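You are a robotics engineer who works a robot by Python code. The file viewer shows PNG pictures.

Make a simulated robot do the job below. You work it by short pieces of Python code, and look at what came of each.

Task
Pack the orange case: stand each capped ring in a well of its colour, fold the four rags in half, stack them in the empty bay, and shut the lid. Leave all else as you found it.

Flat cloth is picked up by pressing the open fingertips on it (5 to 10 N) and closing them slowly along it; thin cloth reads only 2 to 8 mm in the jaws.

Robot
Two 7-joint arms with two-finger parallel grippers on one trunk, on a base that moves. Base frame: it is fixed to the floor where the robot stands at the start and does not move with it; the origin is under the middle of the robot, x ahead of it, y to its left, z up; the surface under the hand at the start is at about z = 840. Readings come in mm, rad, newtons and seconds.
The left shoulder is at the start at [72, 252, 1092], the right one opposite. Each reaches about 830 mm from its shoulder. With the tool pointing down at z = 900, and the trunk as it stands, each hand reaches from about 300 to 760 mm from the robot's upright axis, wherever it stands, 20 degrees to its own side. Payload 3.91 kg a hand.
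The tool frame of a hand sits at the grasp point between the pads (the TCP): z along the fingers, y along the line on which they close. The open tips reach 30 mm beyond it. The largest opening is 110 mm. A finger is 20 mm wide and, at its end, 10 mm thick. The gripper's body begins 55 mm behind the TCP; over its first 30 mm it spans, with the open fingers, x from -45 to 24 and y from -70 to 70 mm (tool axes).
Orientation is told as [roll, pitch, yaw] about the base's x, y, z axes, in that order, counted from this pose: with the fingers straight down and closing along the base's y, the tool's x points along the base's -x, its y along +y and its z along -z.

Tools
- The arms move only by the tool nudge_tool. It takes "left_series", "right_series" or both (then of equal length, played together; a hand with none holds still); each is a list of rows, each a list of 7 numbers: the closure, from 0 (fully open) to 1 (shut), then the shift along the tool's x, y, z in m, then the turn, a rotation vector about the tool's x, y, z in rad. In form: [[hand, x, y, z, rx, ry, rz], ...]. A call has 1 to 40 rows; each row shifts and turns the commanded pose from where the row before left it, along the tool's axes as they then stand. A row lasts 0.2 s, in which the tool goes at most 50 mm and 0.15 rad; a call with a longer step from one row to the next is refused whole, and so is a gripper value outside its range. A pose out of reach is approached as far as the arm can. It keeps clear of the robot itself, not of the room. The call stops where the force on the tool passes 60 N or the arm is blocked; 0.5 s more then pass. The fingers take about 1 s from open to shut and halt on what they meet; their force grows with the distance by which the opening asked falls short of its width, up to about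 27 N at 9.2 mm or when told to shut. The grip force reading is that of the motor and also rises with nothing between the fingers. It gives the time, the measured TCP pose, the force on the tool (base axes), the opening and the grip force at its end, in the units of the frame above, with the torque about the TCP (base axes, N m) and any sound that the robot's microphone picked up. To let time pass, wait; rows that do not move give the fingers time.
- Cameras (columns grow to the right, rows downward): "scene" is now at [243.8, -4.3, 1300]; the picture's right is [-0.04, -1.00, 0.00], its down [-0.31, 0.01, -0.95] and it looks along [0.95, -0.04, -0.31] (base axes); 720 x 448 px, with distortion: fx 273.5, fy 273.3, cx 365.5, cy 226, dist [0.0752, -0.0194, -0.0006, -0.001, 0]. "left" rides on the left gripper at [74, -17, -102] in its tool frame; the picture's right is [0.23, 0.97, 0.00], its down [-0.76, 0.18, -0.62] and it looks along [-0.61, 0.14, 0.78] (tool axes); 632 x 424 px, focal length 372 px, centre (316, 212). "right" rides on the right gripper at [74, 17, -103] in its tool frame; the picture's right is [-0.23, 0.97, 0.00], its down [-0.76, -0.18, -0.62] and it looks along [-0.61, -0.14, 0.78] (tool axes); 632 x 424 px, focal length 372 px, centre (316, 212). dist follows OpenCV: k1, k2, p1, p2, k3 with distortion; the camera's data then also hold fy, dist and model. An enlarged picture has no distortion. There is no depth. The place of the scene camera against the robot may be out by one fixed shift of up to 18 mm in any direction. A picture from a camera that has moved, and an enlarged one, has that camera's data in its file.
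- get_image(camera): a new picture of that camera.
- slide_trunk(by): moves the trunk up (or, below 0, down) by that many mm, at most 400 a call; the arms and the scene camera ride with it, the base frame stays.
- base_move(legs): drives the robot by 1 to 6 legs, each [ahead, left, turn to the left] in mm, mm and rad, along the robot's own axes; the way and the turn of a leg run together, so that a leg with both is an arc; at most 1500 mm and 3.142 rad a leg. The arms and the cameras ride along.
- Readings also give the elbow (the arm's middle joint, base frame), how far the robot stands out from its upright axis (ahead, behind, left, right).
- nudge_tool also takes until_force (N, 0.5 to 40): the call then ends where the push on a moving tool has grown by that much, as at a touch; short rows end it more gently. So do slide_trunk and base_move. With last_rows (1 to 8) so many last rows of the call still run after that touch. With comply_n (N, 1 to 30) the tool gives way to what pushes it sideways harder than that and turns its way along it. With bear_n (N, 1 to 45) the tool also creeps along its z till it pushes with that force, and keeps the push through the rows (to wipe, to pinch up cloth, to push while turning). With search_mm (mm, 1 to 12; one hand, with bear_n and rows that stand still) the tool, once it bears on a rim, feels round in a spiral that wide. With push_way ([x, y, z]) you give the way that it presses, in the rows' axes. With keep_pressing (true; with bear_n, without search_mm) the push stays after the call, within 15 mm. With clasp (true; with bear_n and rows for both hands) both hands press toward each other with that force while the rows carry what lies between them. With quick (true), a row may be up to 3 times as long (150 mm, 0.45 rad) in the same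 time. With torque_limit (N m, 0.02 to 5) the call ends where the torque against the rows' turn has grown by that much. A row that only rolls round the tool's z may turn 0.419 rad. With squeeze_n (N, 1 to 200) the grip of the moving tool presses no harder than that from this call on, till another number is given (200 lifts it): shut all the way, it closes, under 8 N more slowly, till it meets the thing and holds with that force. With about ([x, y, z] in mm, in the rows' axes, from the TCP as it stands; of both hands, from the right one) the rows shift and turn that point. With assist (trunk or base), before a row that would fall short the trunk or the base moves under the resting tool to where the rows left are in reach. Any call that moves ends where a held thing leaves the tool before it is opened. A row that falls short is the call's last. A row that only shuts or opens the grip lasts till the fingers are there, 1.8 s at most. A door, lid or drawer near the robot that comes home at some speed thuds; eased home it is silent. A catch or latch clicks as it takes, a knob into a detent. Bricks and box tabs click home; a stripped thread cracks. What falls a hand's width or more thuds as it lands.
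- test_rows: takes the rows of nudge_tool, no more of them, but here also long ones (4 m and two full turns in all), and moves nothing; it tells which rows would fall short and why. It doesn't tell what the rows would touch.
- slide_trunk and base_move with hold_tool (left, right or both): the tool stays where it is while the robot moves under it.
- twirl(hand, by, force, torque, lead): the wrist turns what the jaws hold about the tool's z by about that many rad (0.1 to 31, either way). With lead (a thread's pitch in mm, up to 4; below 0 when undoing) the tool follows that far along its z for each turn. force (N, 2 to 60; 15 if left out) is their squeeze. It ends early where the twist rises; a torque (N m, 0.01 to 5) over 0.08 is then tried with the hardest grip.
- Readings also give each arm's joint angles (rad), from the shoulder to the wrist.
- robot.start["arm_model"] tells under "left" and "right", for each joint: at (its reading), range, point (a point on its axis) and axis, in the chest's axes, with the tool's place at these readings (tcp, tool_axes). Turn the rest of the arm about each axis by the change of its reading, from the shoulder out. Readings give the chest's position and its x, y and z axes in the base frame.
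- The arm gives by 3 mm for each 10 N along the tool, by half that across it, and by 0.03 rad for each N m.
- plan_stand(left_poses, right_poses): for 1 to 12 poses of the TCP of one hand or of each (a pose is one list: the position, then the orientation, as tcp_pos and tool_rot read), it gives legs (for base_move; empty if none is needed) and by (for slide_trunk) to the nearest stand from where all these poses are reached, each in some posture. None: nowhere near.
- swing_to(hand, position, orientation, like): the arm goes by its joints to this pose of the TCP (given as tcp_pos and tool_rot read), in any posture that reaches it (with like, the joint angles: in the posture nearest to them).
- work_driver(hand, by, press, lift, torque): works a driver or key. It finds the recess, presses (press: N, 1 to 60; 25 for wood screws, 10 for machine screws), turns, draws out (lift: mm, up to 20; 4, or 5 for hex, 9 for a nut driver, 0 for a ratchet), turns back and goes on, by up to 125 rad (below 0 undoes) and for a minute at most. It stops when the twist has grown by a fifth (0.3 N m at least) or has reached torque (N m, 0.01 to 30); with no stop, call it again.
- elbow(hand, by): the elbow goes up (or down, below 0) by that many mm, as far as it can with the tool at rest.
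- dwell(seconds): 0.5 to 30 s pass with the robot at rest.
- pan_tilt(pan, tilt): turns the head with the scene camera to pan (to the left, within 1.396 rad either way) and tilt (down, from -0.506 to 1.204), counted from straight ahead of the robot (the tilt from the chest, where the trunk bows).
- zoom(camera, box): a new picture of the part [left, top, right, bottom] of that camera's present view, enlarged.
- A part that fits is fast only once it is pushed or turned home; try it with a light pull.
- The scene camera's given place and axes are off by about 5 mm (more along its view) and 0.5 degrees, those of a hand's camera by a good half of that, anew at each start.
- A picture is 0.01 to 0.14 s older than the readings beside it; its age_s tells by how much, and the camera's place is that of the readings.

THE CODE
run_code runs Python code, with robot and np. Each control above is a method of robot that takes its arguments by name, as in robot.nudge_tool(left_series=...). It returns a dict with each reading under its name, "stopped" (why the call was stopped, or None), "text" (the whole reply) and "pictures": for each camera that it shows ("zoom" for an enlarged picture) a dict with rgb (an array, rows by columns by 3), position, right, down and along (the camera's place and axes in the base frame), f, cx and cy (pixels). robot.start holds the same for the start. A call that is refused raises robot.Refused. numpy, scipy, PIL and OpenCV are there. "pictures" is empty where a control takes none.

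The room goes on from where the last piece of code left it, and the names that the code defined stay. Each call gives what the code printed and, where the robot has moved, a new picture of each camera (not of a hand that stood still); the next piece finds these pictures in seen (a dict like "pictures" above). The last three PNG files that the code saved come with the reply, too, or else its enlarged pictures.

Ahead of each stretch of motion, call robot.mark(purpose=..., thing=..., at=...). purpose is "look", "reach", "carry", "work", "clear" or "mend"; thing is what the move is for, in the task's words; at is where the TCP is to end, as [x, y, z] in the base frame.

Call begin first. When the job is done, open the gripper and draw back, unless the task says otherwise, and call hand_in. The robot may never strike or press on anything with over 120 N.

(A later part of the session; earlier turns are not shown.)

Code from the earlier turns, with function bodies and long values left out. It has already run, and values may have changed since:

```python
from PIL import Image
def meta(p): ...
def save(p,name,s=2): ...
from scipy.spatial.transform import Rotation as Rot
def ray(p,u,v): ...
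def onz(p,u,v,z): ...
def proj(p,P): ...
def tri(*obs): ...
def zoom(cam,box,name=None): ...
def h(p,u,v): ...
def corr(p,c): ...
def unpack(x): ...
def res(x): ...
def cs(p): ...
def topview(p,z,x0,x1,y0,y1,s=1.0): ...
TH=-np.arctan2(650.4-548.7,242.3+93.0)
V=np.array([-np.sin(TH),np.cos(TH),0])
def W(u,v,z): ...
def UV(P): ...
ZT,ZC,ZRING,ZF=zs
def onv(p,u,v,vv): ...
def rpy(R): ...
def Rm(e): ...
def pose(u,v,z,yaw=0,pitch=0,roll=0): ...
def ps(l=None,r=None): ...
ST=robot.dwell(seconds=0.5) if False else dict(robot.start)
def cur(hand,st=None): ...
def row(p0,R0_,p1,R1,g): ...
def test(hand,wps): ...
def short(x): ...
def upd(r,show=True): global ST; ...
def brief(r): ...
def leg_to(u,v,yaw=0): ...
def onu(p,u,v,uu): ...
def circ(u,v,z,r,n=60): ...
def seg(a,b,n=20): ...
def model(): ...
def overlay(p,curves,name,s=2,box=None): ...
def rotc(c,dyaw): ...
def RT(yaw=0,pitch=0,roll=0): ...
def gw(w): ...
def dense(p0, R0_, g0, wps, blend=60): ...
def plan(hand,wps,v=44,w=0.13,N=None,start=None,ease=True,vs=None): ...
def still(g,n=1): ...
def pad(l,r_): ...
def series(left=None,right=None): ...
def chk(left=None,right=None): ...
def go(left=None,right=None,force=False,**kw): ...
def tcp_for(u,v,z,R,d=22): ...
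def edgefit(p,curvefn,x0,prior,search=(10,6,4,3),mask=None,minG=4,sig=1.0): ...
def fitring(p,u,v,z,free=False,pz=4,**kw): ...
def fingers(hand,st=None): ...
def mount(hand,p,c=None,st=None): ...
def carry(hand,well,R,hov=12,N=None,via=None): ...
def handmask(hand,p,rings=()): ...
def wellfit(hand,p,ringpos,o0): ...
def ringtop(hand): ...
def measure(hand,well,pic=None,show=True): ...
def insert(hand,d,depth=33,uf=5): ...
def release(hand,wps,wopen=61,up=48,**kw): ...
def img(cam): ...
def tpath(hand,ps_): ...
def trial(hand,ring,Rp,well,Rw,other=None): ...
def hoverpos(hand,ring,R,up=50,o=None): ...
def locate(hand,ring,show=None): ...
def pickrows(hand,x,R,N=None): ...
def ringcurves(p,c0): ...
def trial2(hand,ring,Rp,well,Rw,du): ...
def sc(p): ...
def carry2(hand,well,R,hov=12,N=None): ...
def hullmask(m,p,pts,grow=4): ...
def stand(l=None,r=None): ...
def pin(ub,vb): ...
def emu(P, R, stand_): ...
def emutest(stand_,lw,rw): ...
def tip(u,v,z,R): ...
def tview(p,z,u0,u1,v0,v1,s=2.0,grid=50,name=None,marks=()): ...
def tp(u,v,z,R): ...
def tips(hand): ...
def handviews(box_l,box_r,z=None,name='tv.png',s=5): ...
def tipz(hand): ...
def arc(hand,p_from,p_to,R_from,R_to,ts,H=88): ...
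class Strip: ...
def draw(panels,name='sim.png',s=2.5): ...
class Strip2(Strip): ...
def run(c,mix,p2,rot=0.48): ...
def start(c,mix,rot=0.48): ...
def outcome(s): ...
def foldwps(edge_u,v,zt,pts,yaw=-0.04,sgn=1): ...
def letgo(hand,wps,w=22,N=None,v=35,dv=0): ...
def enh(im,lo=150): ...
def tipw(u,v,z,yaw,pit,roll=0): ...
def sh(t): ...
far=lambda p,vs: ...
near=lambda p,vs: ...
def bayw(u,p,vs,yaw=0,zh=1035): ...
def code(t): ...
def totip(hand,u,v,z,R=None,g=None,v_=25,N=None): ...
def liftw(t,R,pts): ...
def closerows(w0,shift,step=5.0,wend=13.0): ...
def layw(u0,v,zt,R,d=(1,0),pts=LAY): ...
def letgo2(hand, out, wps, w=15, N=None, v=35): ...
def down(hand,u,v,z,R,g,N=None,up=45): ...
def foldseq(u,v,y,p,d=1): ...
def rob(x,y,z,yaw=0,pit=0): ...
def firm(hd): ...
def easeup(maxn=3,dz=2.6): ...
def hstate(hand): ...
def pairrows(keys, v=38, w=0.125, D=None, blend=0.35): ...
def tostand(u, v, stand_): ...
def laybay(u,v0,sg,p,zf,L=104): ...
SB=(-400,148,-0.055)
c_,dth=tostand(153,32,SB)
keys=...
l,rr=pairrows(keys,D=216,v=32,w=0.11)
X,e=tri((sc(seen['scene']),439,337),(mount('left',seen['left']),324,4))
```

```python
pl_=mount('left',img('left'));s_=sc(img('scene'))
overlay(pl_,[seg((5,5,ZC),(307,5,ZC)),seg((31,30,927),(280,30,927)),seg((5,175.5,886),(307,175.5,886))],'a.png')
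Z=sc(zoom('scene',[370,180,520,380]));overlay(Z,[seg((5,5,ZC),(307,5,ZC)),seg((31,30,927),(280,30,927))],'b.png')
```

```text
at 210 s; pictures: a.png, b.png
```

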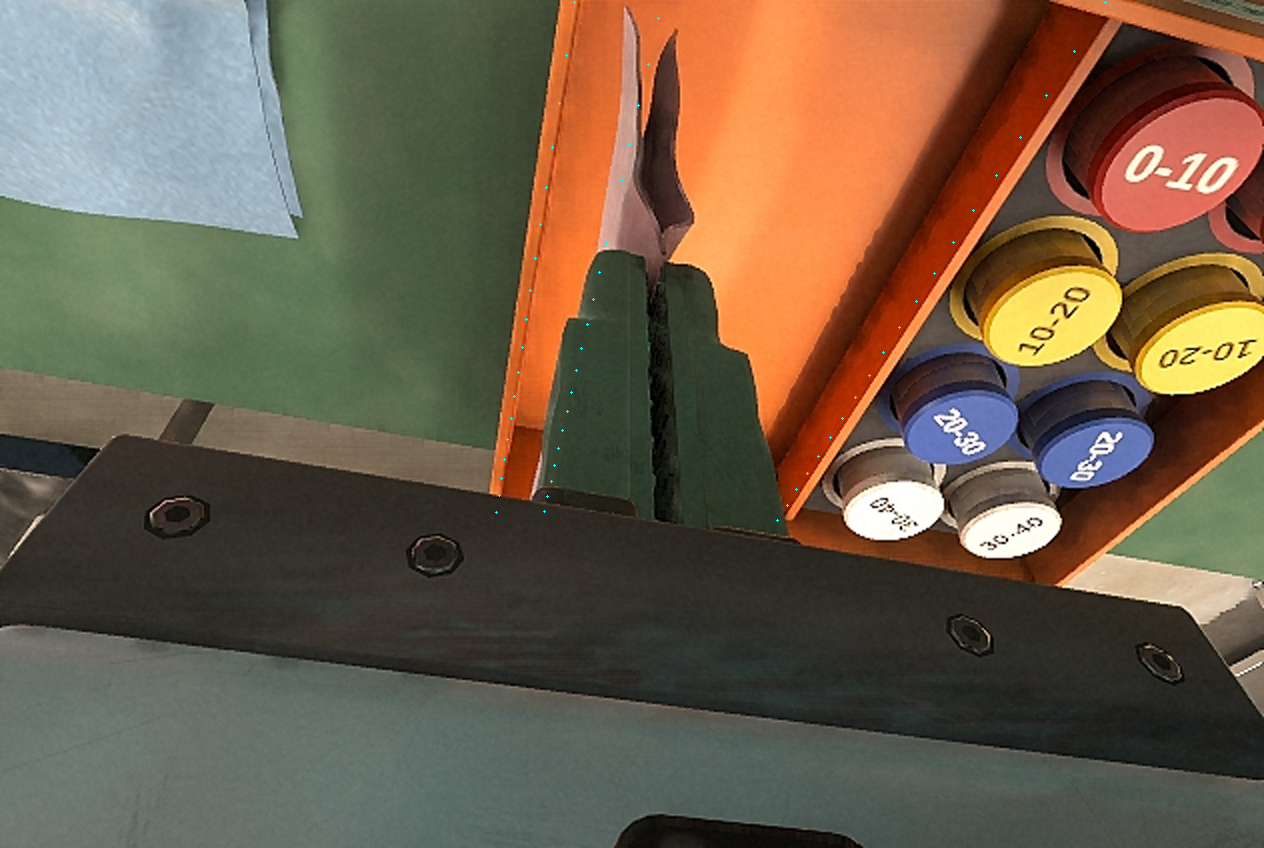

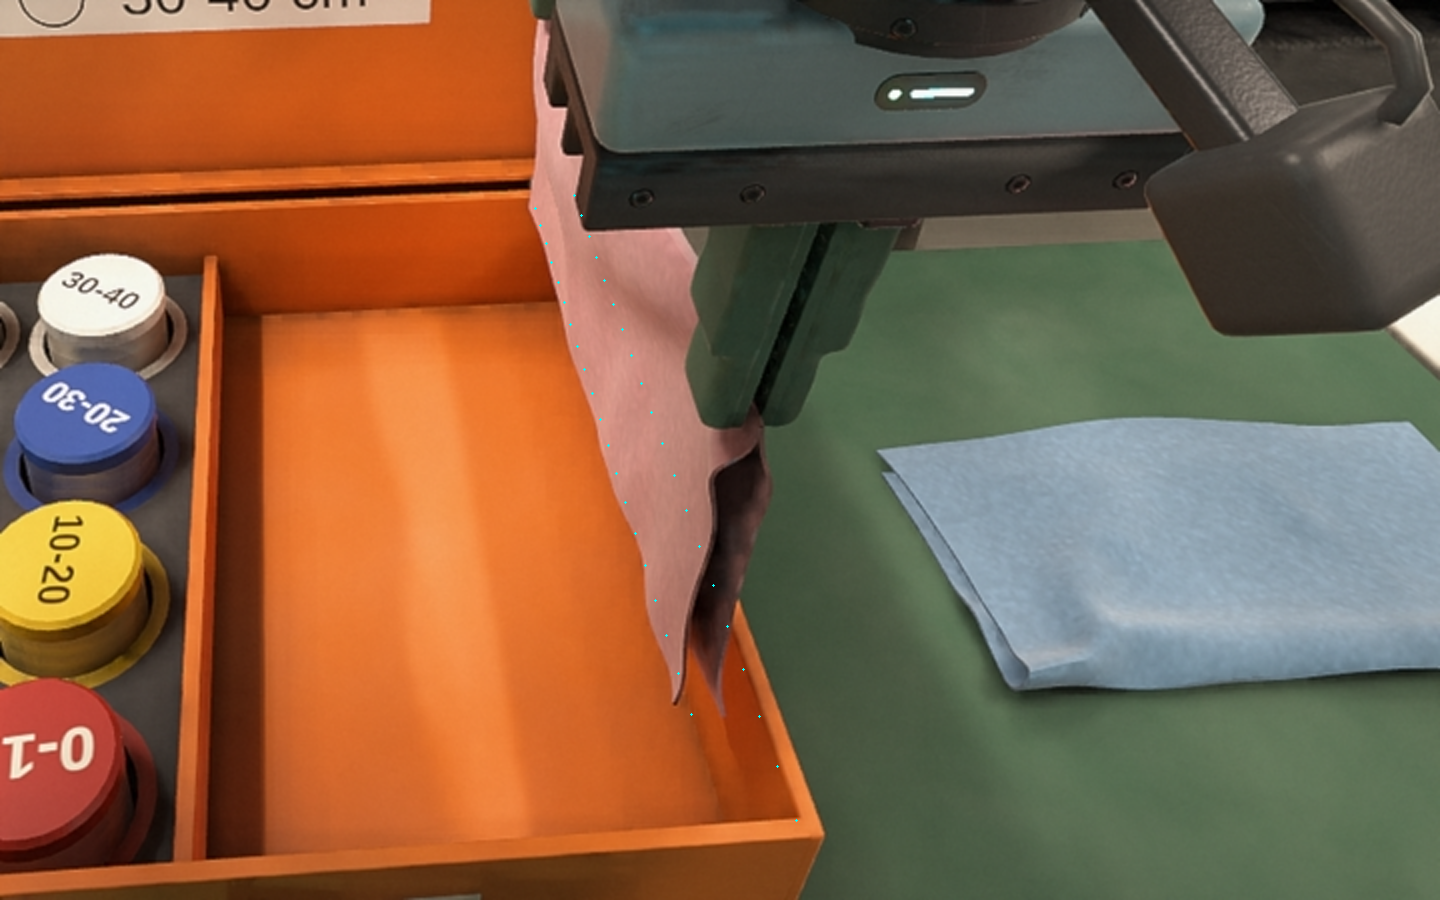

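```python
def baylay(v0,sg,zl,zr,pts,N=16):
    out={}
    for hd,zf in(('left',zl),('right',zr)):
        s=hstate(hd);R=RT(0,s[4]);u=s[0]+UB[hd]
        out[hd]=plan(hd,[(tp(u,v0+sg*x,zf+hh,R),R,None,12) for x,hh in pts],vs=[26]+[16]*(len(pts)-1),N=N)
    return out['left'],out['right']
UB={'left':0.5,'right':0.}
LAYB=[(0,122),(14,106),(48,73),(82,42),(101,21),(107,11)]
l,rr=baylay(27,1,847.5,845,LAYB)
r=go(l,rr)
print(tipz('left'),tipz('right'))
```

```text
-- t: 213.4 | left joints allow a turn about the tool's z of: [1.571, -4.538] | right joints allow a turn about the tool's z of: [5.236, -0.698]
  left uvz [ 42.1 135.1 889. ] rpy [-0.002 -0.15  -0.005] F [0.2, -0.1, 0.1] w 2.2 gf 27.0 q [ 2.13  0.28 -1.65  1.9  -1.72  1.51 -1.46]
  right uvz [254.6 135.3 885.3] rpy [-0.001 -0.299 -0.003] F [-0.2, -0.2, 0.4] w 2.2 gf 26.3 q [ 2.15 -0.01 -1.77  0.98 -1.67  1.26 -2.16]
  base [-402.2  153.3] -0.052 chest [261.1, 149.8, 1103.8]
[ 46.6 135.1 859.3] [263.4 135.3 856.6]
at 213 s; pictures: scene, right, left
```

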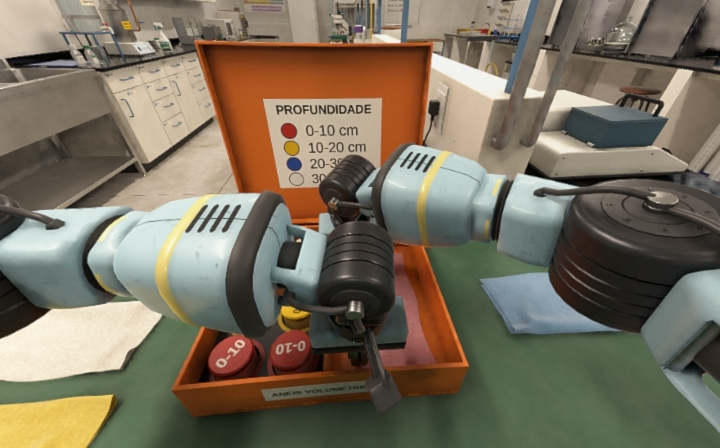

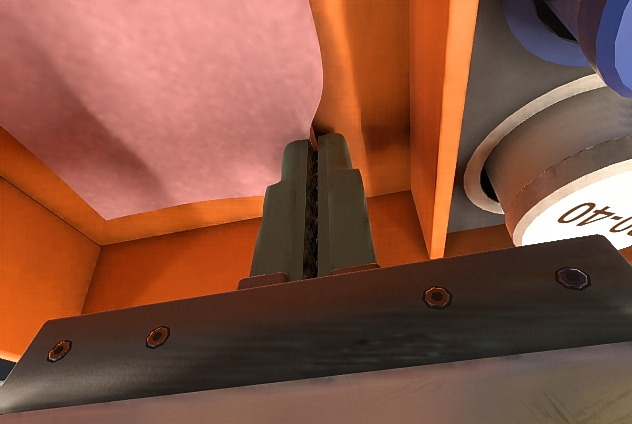

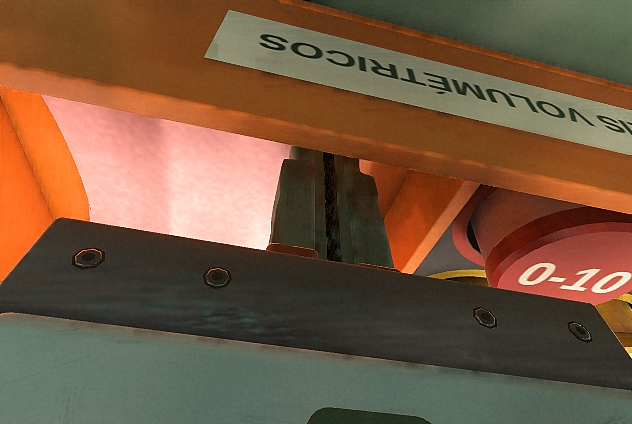

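```python
def withstate(poses,fn):
    # run a planner as if the hands already stood at these poses
    global ST
    keep=ST;ST=dict(ST)
    for hd,(P_,R) in poses.items(): ST[hd+'_tcp_pos']=list(P_);ST[hd+'_tool_rot']=list(rpy(R))
    try: return fn()
    finally: ST=keep
def bayrelease(sg,keys,D,gopen=gw(28),push=12):
    rows={};ends={}
    for hd in('left','right'):
        p0,R=cur(hd);p1=p0+sg*V*5.5+[0,0,1.5];p2=p1+sg*V*push*0.6+[0,0,9];p3=p1+sg*V*push+[0,0,26];g=gw(14)
        rows[hd]=[row(p0,R,p1,R,g)]+still(g,1)+[row(p1,R,p2,R,g),row(p2,R,p3,R,g)];ends[hd]=(p3,R)
    l,rr=withstate(ends,lambda:pairrows(keys,D=D,v=44,w=0.14))
    for x in(l,rr):
        for k,q in enumerate(x): q[0]=gw(14) if k<2 else gopen
    return rows['left']+l,rows['right']+rr
SR=(-366,120,-0.41)
c_,dth=tostand(84,-246,SR);print(c_,dth)
keys=[(152,140,955,0,(0,0),(-0.15,-0.3)),(c_[0]-5,c_[1]+45,965,-0.75,(-0.7,-0.7),(-0.12,-0.2)),(c_[0]-10,c_[1],955,-1.58-dth,(-1.48-dth,-1.58-dth),(-0.1,-0.1))]
l,rr=bayrelease(1,keys,218);print(len(l),chk(l,rr))
robot.mark(purpose="clear",thing="pink rag in the bay",at=list(W(120,60,985)))
r=go(l,rr)
```

```text
[147.6 -31.6] -0.3584911472656477
16 every row is in reach
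-- t: 217.2 | left joints allow a turn about the tool's z of: [0.175, -5.934] | right joints allow a turn about the tool's z of: [4.189, -1.745]
  left uvz [ 99.2  73.3 985.6] rpy [ 0.    -0.098 -1.118] F [-0.2, 0.2, 0.0] w 28.2 gf 0.0 q [ 2.2   0.11 -1.47  1.46 -1.5   1.6  -2.84]
  right uvz [ 174.5 -131.3  982.9] rpy [-0.001 -0.101 -1.221] F [0.3, -0.1, 0.2] w 28.2 gf 0.2 q [ 2.38  0.65 -1.77  1.46 -1.44  1.61 -1.19]
  base [-402.2  153.3] -0.052 chest [261.0, 150.1, 1104.5]
at 217 s; pictures: scene, right, left
```

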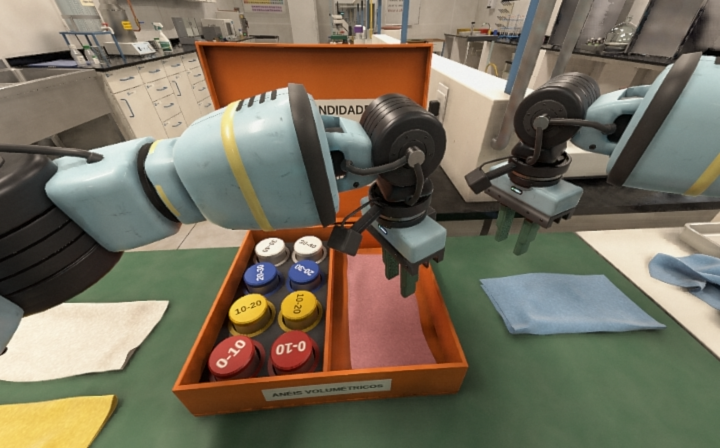

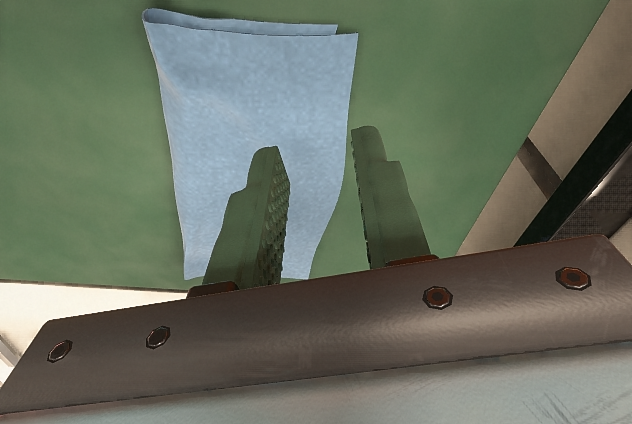

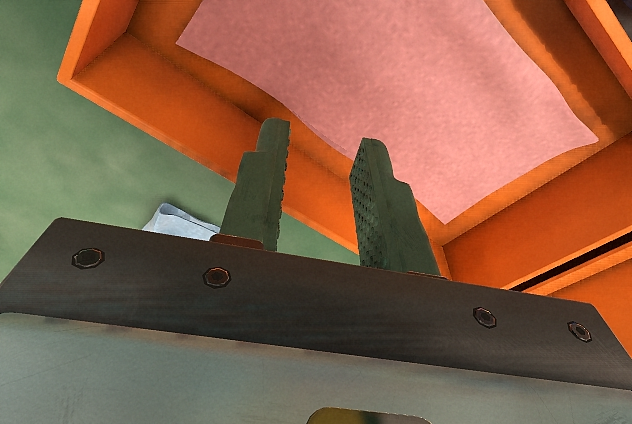

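```python
a=tview(mount('left',seen['left']),852,-10,320,-20,200,2.5);b=tview(mount('right',seen['right']),848,-10,320,-400,-90,2.5)
Image.fromarray(np.hstack([a,b])).save('tv.png')
robot.mark(purpose="reach",thing="folded blue rag",at=list(W(88,-138,880)))
r=upd(robot.base_move(legs=[leg_to(*SR)]))
RLw=RT(-1.5,-0.1);RRw=RT(-1.6,-0.1)
l=plan('left',[(tp(84,-140,882,RLw),RLw,None)],N=4);rr=plan('right',[(tp(80,-355,879,RRw),RRw,None)],N=4)
r=go(l,rr)
handviews((40,225,-190,-100),(40,225,-400,-310),z=851,s=5,name='hv.png')
```

```text
-- t: 219.0
  left uvz [  74.9 -131.   985.5] rpy [ 0.    -0.098 -1.478] F [0.1, 0.0, -0.2] w 28.2 gf 0.0 q [ 2.2   0.11 -1.47  1.47 -1.5   1.6  -2.83]
  right uvz [  73.2 -349.3  982.8] rpy [-0.001 -0.101 -1.581] F [0.0, -0.1, 0.0] w 28.2 gf 0.1 q [ 2.38  0.65 -1.77  1.46 -1.44  1.61 -1.19]
  base [-364.  117.] -0.426 chest [275.7, 90.8, 1104.8]
-- t: 220.3 | left joints allow a turn about the tool's z of: [0.0, -5.934] | right joints allow a turn about the tool's z of: [4.189, -1.745]
  left uvz [  84.1 -136.8  911.9] rpy [-0.002 -0.098 -1.498] F [-0.1, 0.3, -0.1] w 28.2 gf 0.1 q [ 2.09  0.1  -1.54  1.44 -1.6   1.5  -2.88]
  right uvz [  79.6 -351.8  909.5] rpy [-0.002 -0.102 -1.596] F [0.0, -0.1, 0.5] w 28.2 gf 0.1 q [ 2.25  0.64 -1.8   1.45 -1.52  1.49 -1.17]
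  base [-363.9  116.9] -0.426 chest [275.8, 91.1, 1104.9]
at 220 s; pictures: scene, right, left, tv.png, hv.png
```

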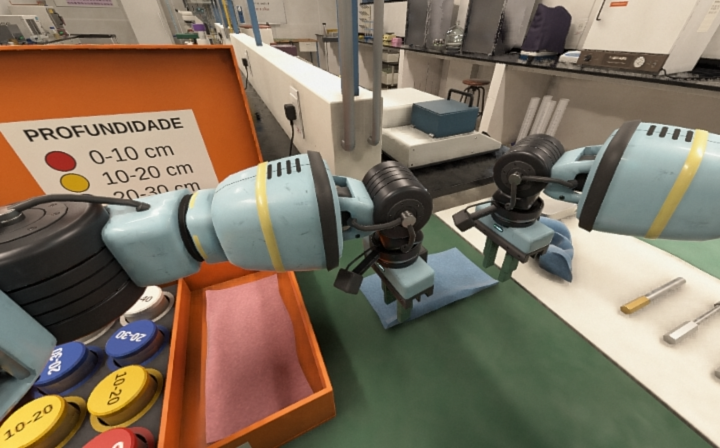

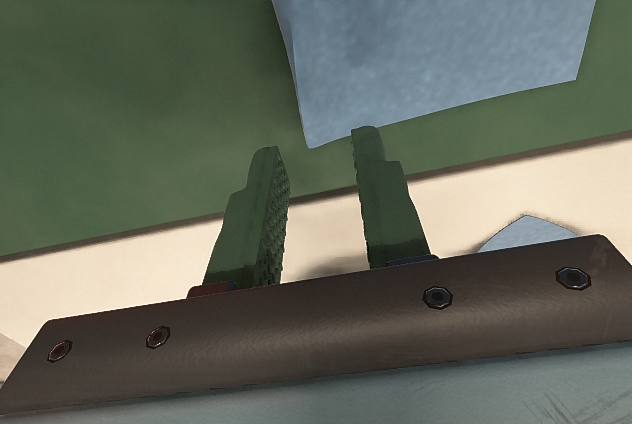

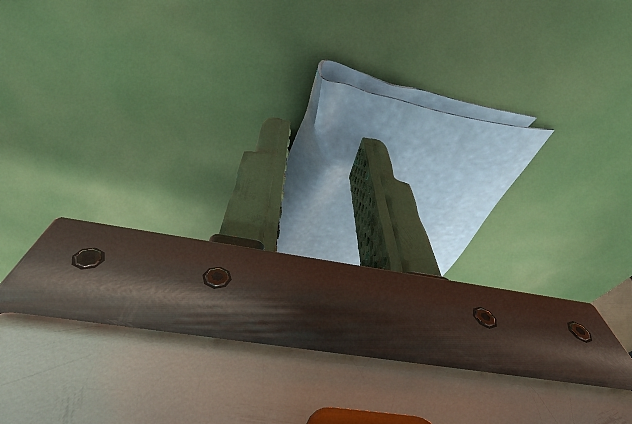

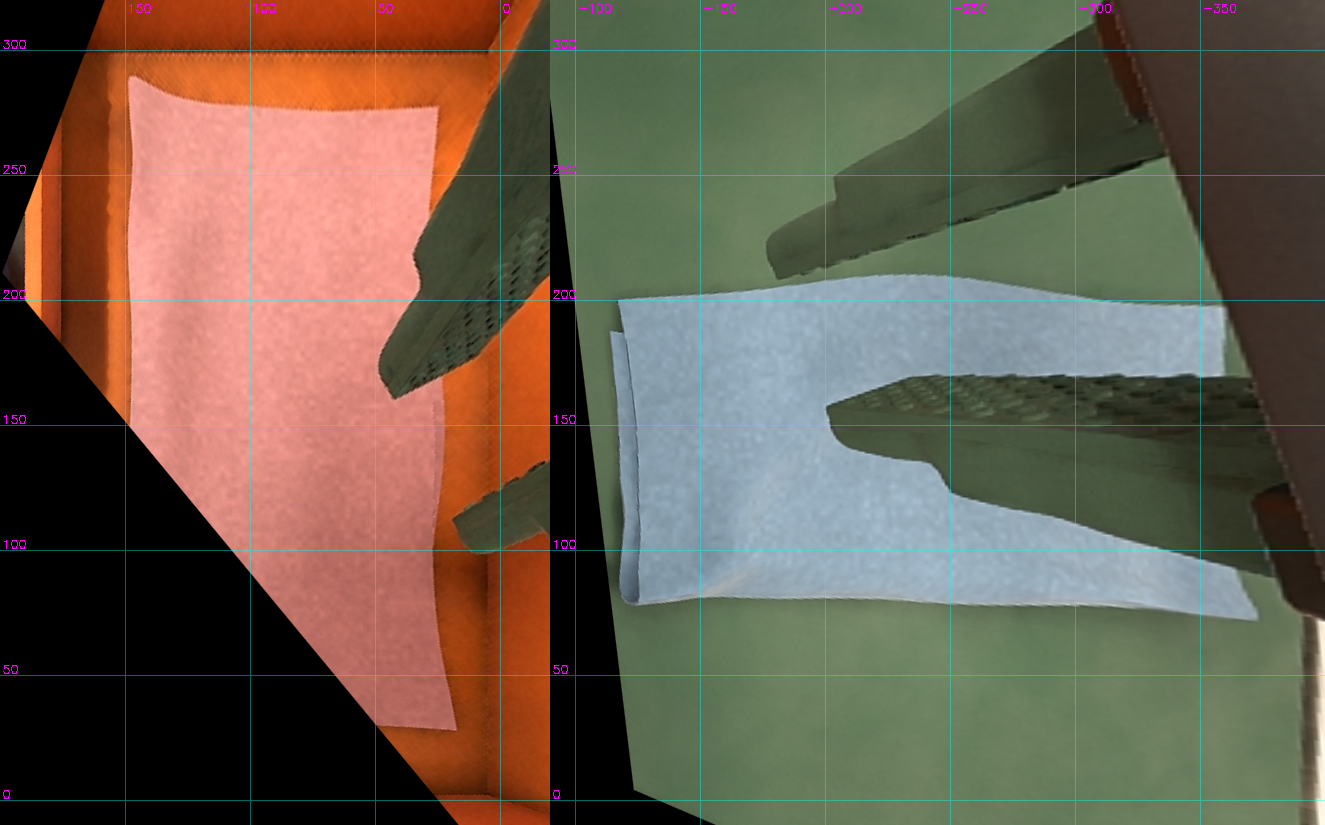

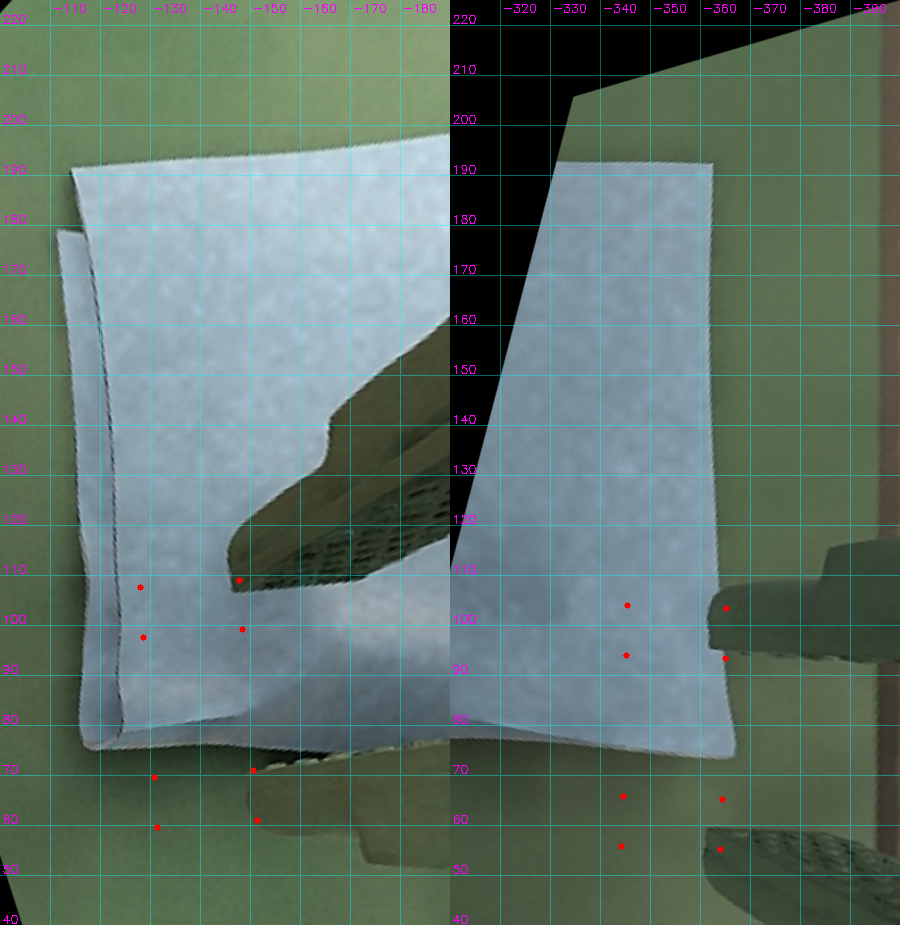

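```python
l=plan('left',[(tp(85,-137,866,RLw),RLw,None,5),(tp(85,-137,855,RLw),RLw,None)],v=15,N=3);rr=plan('right',[(tp(84,-351.5,863,RRw),RRw,None,5),(tp(84,-351.5,851,RRw),RRw,None)],v=15,N=3)
r=go(l,rr)
g=gw(28)
r=go(still(g,4)+closerows(28,3),still(g,4)+closerows(28,8),bear_n=4)
print(tipz('left'),tipz('right'))
ok=easeup(dz=2.6);print(ok)
```

```text
-- t: 221.4 | left joints allow a turn about the tool's z of: [0.0, -5.934] | right joints allow a turn about the tool's z of: [4.189, -1.745]
  left uvz [  84.1 -134.2  884.3] rpy [ 0.003 -0.1   -1.504] F [0.1, 0.2, 0.0] w 28.2 gf 0.0 q [ 2.05  0.11 -1.57  1.46 -1.64  1.46 -2.88]
  right uvz [  84.7 -348.3  880.7] rpy [-0.002 -0.101 -1.605] F [-0.1, 0.0, 0.4] w 28.2 gf 0.1 q [ 2.2   0.62 -1.81  1.43 -1.55  1.45 -1.15]
  base [-363.9  116.9] -0.426 chest [275.8, 91.1, 1104.8]
-- t: 223.7 | left_mean force: [-2.44, 1.44, 4.08] | right_mean force: [-2.69, 1.06, 3.93] | left joints allow a turn about the tool's z of: [0.0, -5.934] | right joints allow a turn about the tool's z of: [4.189, -1.745]
  left uvz [  85.4 -135.4  878.5] rpy [ 0.002 -0.101 -1.505] F [-2.5, 1.5, 4.1] w 4.5 gf 2.6 q [ 2.04  0.11 -1.58  1.44 -1.65  1.45 -2.89]
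  right uvz [  90.8 -349.8  874.2] rpy [ 0.002 -0.096 -1.605] F [-2.7, 1.0, 4.1] w 2.5 gf 27.2 q [ 2.18  0.6  -1.81  1.39 -1.56  1.43 -1.17]
  base [-363.9  116.8] -0.426 chest [274.9, 91.9, 1104.8]
[  85.6 -138.4  848.7] [  90.8 -352.7  844.3]
-- t: 224.6 | left_mean force: [-0.32, -0.21, 0.15] | right_mean force: [-3.0, 1.08, 4.37] | left joints allow a turn about the tool's z of: [0.0, -5.934]
  left uvz [  86.8 -134.1  879.3] rpy [ 0.003 -0.101 -1.505] F [-0.2, -0.2, 0.0] w 2.2 gf 27.2 q [ 2.04  0.12 -1.58  1.45 -1.65  1.45 -2.89]
  right uvz [  91.2 -349.8  874.2] rpy [ 0.002 -0.096 -1.605] F [-2.8, 1.0, 4.2] w 2.5 gf 27.4 q [ 2.18  0.6  -1.81  1.39 -1.56  1.44 -1.17]
  base [-363.9  116.8] -0.426 chest [275.3, 91.6, 1104.8]
True
at 225 s; pictures: scene, right, left
```

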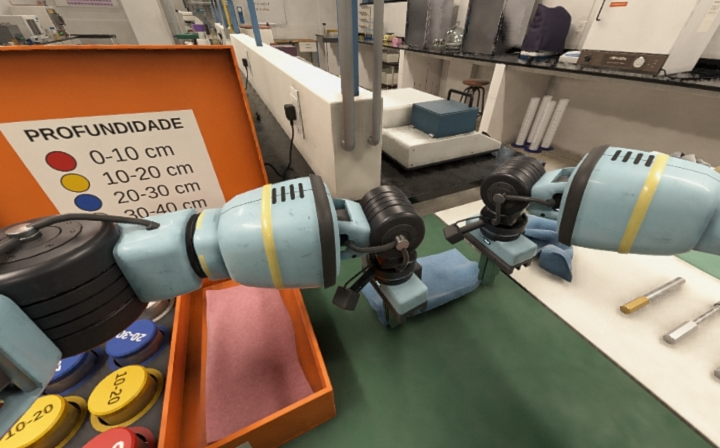

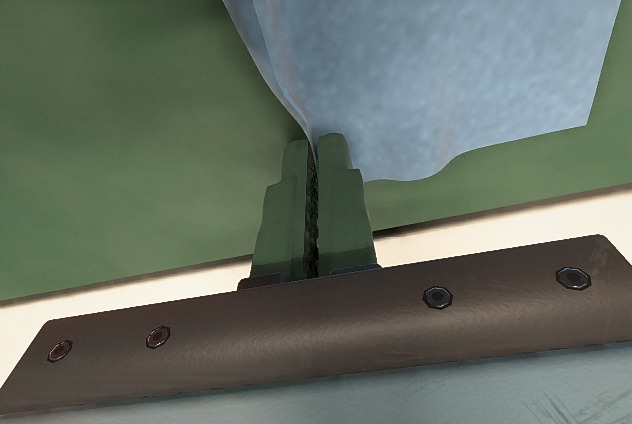

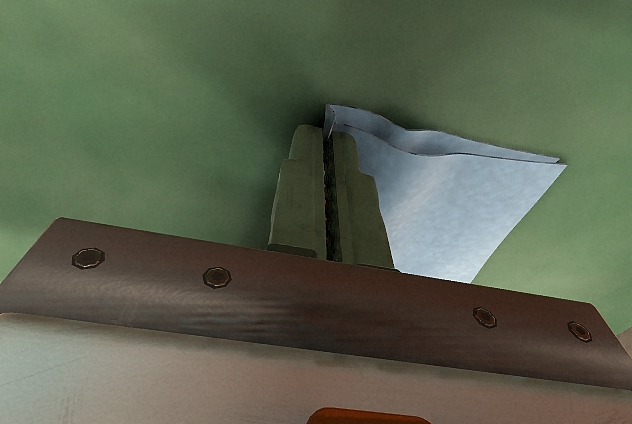

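```python
SB=(-400,144,-0.045)
c_,dth=tostand(154,148,SB);print(c_,dth)
keys=[(105,-245,900,-np.pi/2,(-1.42,-1.55),(-0.1,-0.1)),(125,-225,975,-np.pi/2+0.2,(-1.25,-1.37),(-0.1,-0.14)),(c_[0]-15,c_[1]-45,1035,-0.4-dth,(-0.4-dth,-0.4-dth),(-0.13,-0.25)),(c_[0],c_[1],1040,-dth,(-dth,-dth),(-0.15,-0.3))]
l,rr=pairrows(keys,D=213,v=32,w=0.11);print(len(l),chk(l,rr))
robot.mark(purpose="carry",thing="folded blue rag onto the stack in the bay",at=list(W(47,47,890)))
r=go(l,rr)
assert firm('left') and firm('right')
r=upd(robot.base_move(legs=[leg_to(*SB)]))
print(tipz('left'),tipz('right'))
```

```text
[152.  -85.2] 0.38050885273435237
16 every row is in reach
-- t: 228.3 | left joints allow a turn about the tool's z of: [1.396, -1.571] | right joints allow a turn about the tool's z of: [5.236, -0.698]
  left uvz [  49.8  -43.6 1071.1] rpy [-0.004 -0.146 -0.378] F [0.0, 0.0, -0.1] w 2.2 gf 27.1 q [ 2.4   0.29 -1.41  1.79 -1.37  1.74 -1.58]
  right uvz [ 244.1 -120.3 1064.6] rpy [-0.005 -0.3   -0.381] F [-0.2, -0.1, 0.2] w 2.2 gf 27.5 q [ 2.4  -0.09 -1.61  0.79 -1.54  1.54 -2.3 ]
  base [-363.9  116.9] -0.426 chest [276.0, 91.2, 1104.3]
-- t: 230.0
  left uvz [  45.   145.3 1070.5] rpy [-0.002 -0.145 -0.004] F [-0.1, 0.1, -0.2] w 2.2 gf 26.7 q [ 2.4   0.29 -1.41  1.79 -1.37  1.74 -1.58]
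  right uvz [ 254.5  144.4 1063.9] rpy [-0.003 -0.299 -0.008] F [-0.1, -0.1, 0.3] w 2.2 gf 26.9 q [ 2.4  -0.09 -1.61  0.79 -1.54  1.54 -2.3 ]
  base [-402.7  147.3] -0.039 chest [259.7, 143.8, 1104.2]
[  49.3  145.2 1040.8] [ 263.3  144.2 1035.2]
at 230 s; pictures: scene, right, left
```

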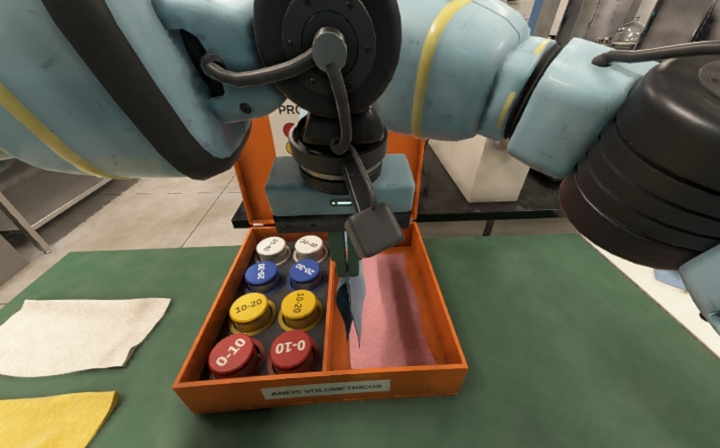

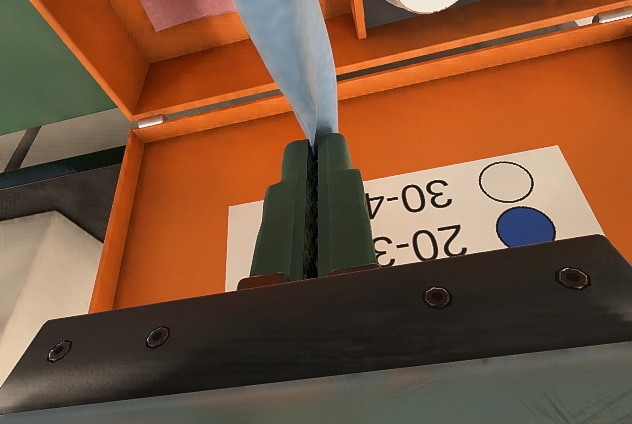

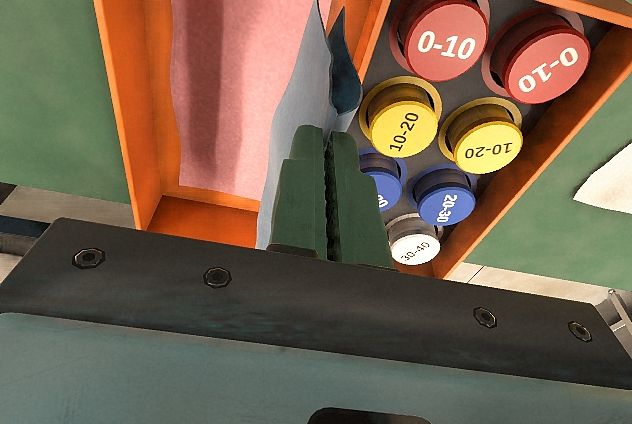

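```python
UB={'left':-0.5,'right':-0.5}
l,rr=baylay(151,-1,853.5,851,[(0,124),(14,107),(48,74),(82,43),(100,22),(106,12)])
r=go(l,rr)
print(tipz('left'),tipz('right'))
```

```text
-- t: 236.7 | left joints allow a turn about the tool's z of: [1.396, -4.538] | right joints allow a turn about the tool's z of: [5.236, -0.698]
  left uvz [ 43.4  46.2 895.5] rpy [-0.004 -0.144 -0.001] F [0.2, -0.1, 0.0] w 2.2 gf 27.3 q [ 2.14  0.01 -1.65  1.63 -1.68  1.5  -1.47]
  right uvz [253.4  46.1 892.3] rpy [ 0.002 -0.298 -0.001] F [0.0, -0.3, 0.5] w 2.2 gf 27.0 q [ 2.15  0.25 -1.74  1.22 -1.71  1.27 -2.18]
  base [-402.8  147.4] -0.039 chest [259.0, 144.8, 1104.8]
[ 47.7  46.1 865.8] [262.2  46.2 863.6]
at 237 s; pictures: scene, right, left
```

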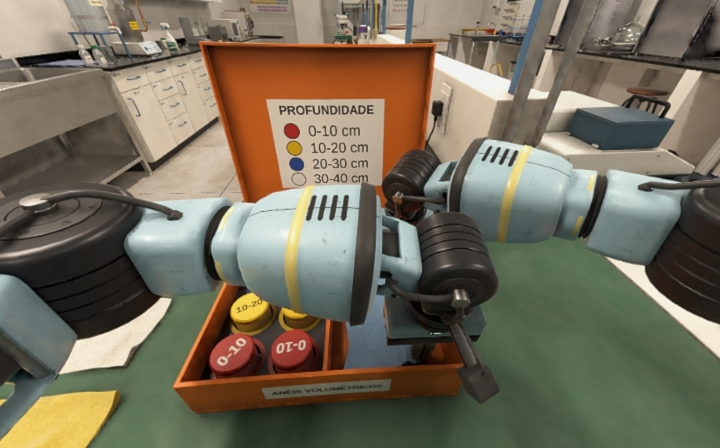

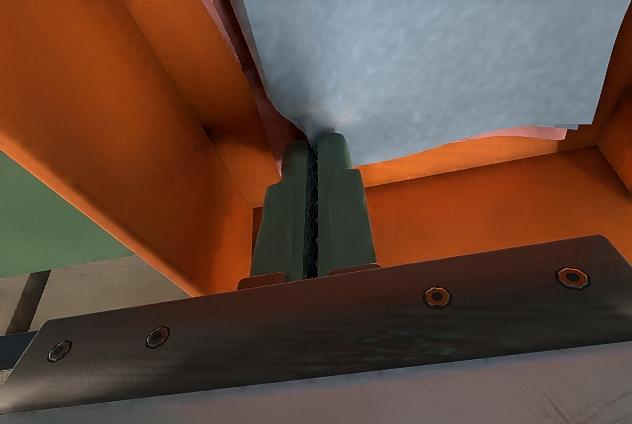

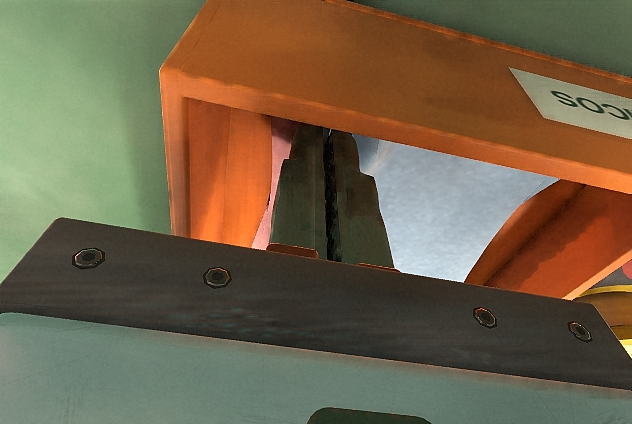

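```python
SL=(-360,390,0.2)
c_,dth=tostand(172,593,SL);print(c_,dth)
keys=[(152,40,962,0,(0.05,0.05),(-0.15,-0.3)),(150,120,972,-0.9,(0.55,0.5),(-0.1,-0.2)),(c_[0]-10,c_[1]-25,962,-1.6-dth,(1.53-dth,1.22-dth),(-0.08,-0.15))]
l,rr=bayrelease(-1,keys,216,push=7);print(len(l),chk(l,rr))
for st in((-380,130,-0.1),(-380,135,-0.13),(-370,140,-0.13),(-385,125,-0.1)):
    print(st,code(emutest(st,laybay(263,28,1,-0.3,858),laybay(47,28,1,-0.15,858))),code(emutest(st,laybay(263,150,-1,-0.3,864),laybay(47,150,-1,-0.15,864))))
```

```text
[162.1 219. ] 0.2385088527343524
17 every row is in reach
(-380, 130, -0.1) ok ok
(-380, 135, -0.13) ok ok
(-370, 140, -0.13) ok ok
(-385, 125, -0.1) ok ok
at 237 s; pictures: scene
```

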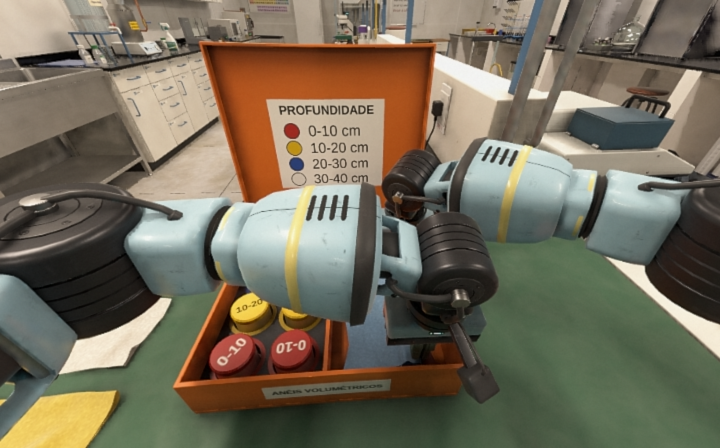

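```python
robot.mark(purpose="clear",thing="blue rag in the bay",at=list(W(165,300,992)))
r=go(l,rr)
Z=sc(zoom('scene',[300,220,490,400],'z.png'))
a=tview(mount('right',r['pictures']['right'] if 'right' in r['pictures'] else img('right')),856,-10,320,-20,200,2.5);b=tview(Z,856,-10,320,-20,200,2.5)
Image.fromarray(np.hstack([a,b])).save('tv.png')
robot.mark(purpose="reach",thing="folded white rag",at=list(W(190,700,880)))
r=upd(robot.base_move(legs=[leg_to(*SL)]))
```

```text
-- t: 240.6 | left joints allow a turn about the tool's z of: [2.094, -3.84] | right joints allow a turn about the tool's z of: [6.283, 0.0]
  left uvz [179.3 295.4 994.9] rpy [-0.004 -0.08   1.292] F [-0.2, -0.1, -0.2] w 28.2 gf 0.0 q [ 2.27  0.52 -1.57  1.48 -1.49  1.73 -0.85]
  right uvz [120.2  86.2 989.9] rpy [-0.002 -0.147  0.984] F [-0.1, -0.3, 0.4] w 28.2 gf 0.2 q [ 2.29  0.37 -1.57  1.63 -1.43  1.48 -2.91]
  base [-402.8  147.4] -0.039 chest [258.9, 144.7, 1104.8]
-- t: 243.2
  left uvz [170.4 675.5 994.3] rpy [-0.005 -0.078  1.535] F [0.0, 0.4, 0.0] w 28.2 gf 0.1 q [ 2.27  0.52 -1.57  1.48 -1.49  1.73 -0.85]
  right uvz [163.7 458.1 989.9] rpy [-0.002 -0.147  1.226] F [-0.1, -0.2, 0.3] w 28.2 gf 0.1 q [ 2.29  0.37 -1.57  1.62 -1.43  1.48 -2.91]
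  base [-355.4  393.3] 0.202 chest [374.9, 379.6, 1104.8]
at 243 s; pictures: scene, right, left, z.png, tv.png
```

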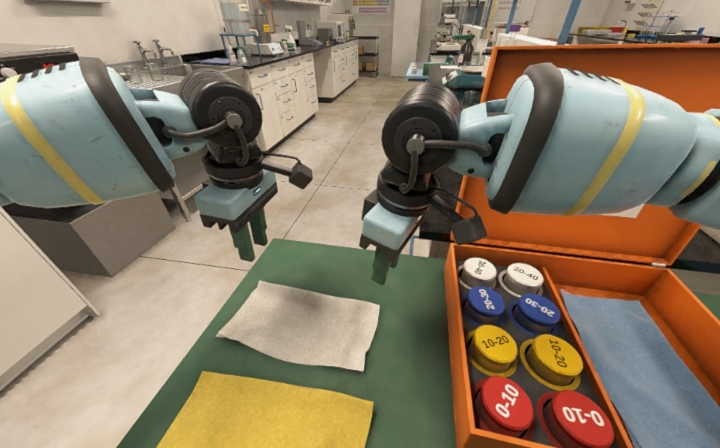

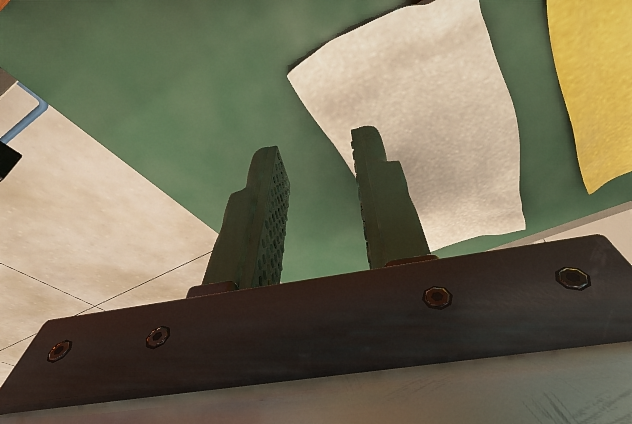

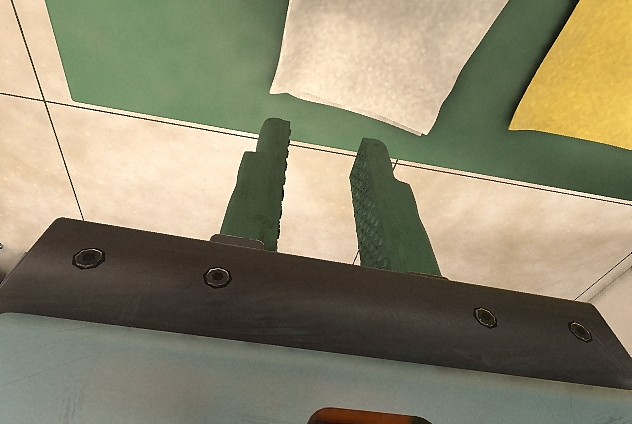

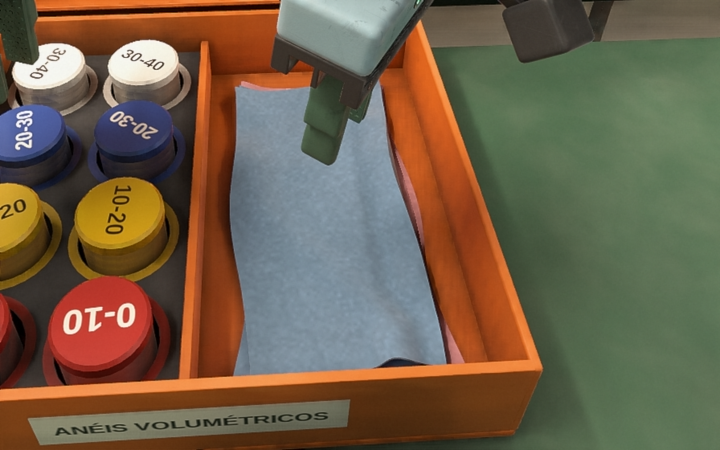

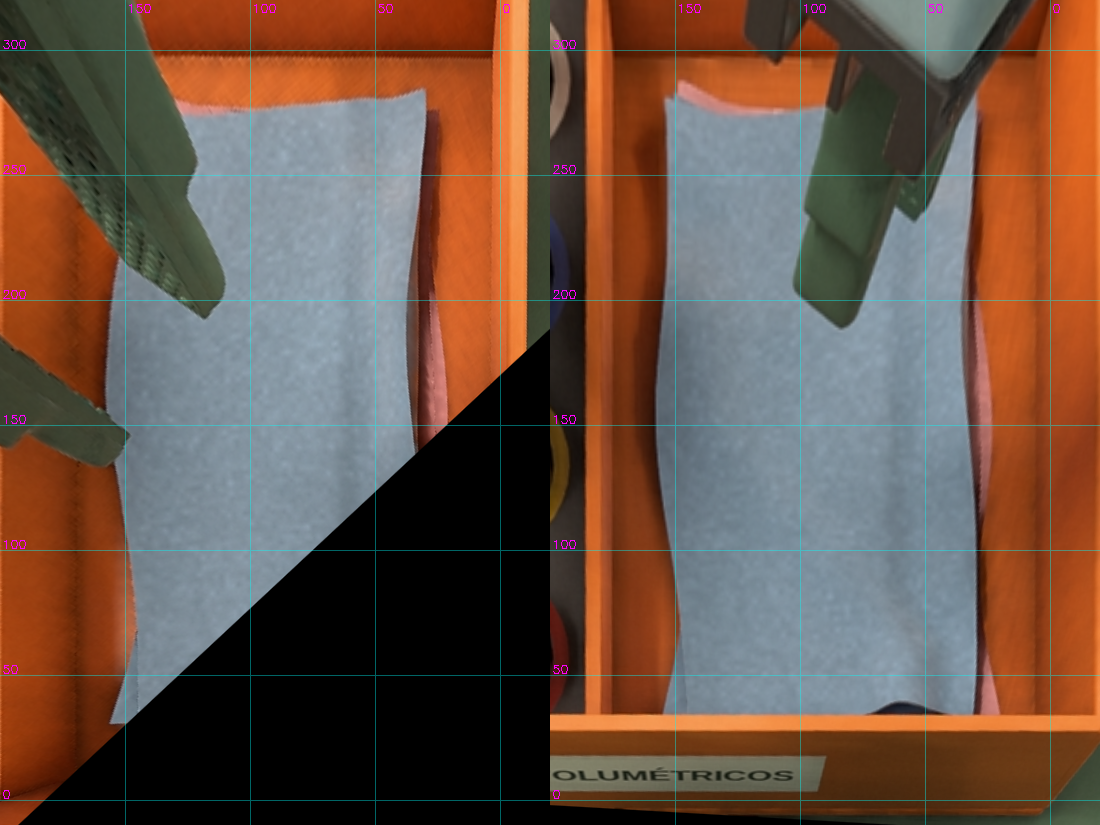

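```python
A=UV(onz(mount('left',seen['left']),270,93,855));B=UV(onz(mount('right',seen['right']),287,75,851));print(A,B)
RLw=RT(1.52,-0.08);RRw=RT(1.2,-0.15)
l=plan('left',[(tp(A[0]-10,A[1]-16,882,RLw),RLw,None)],N=4);rr=plan('right',[(tp(B[0]-10,B[1]+17,879,RRw),RRw,None)],N=4)
r=go(l,rr)
handviews((55,240,660,750),(55,240,440,530),z=852,s=5,name='hv.png')
```

```text
[200.5 712.8 855. ] [189.8 468.3 851. ]
-- t: 244.4 | left joints allow a turn about the tool's z of: [1.92, -3.84] | right joints allow a turn about the tool's z of: [5.934, 0.0]
  left uvz [190.6 693.3 911.8] rpy [ 0.    -0.08   1.521] F [0.0, 0.1, -0.2] w 28.2 gf 0.0 q [ 2.14  0.52 -1.62  1.41 -1.6   1.6  -0.94]
  right uvz [178.  479.7 908.4] rpy [-0.001 -0.147  1.198] F [-0.1, -0.2, 0.0] w 28.2 gf 0.0 q [ 2.15  0.3  -1.64  1.54 -1.55  1.37 -2.9 ]
  base [-355.4  392.8] 0.202 chest [374.1, 378.4, 1104.8]
at 244 s; pictures: scene, right, left, hv.png
```

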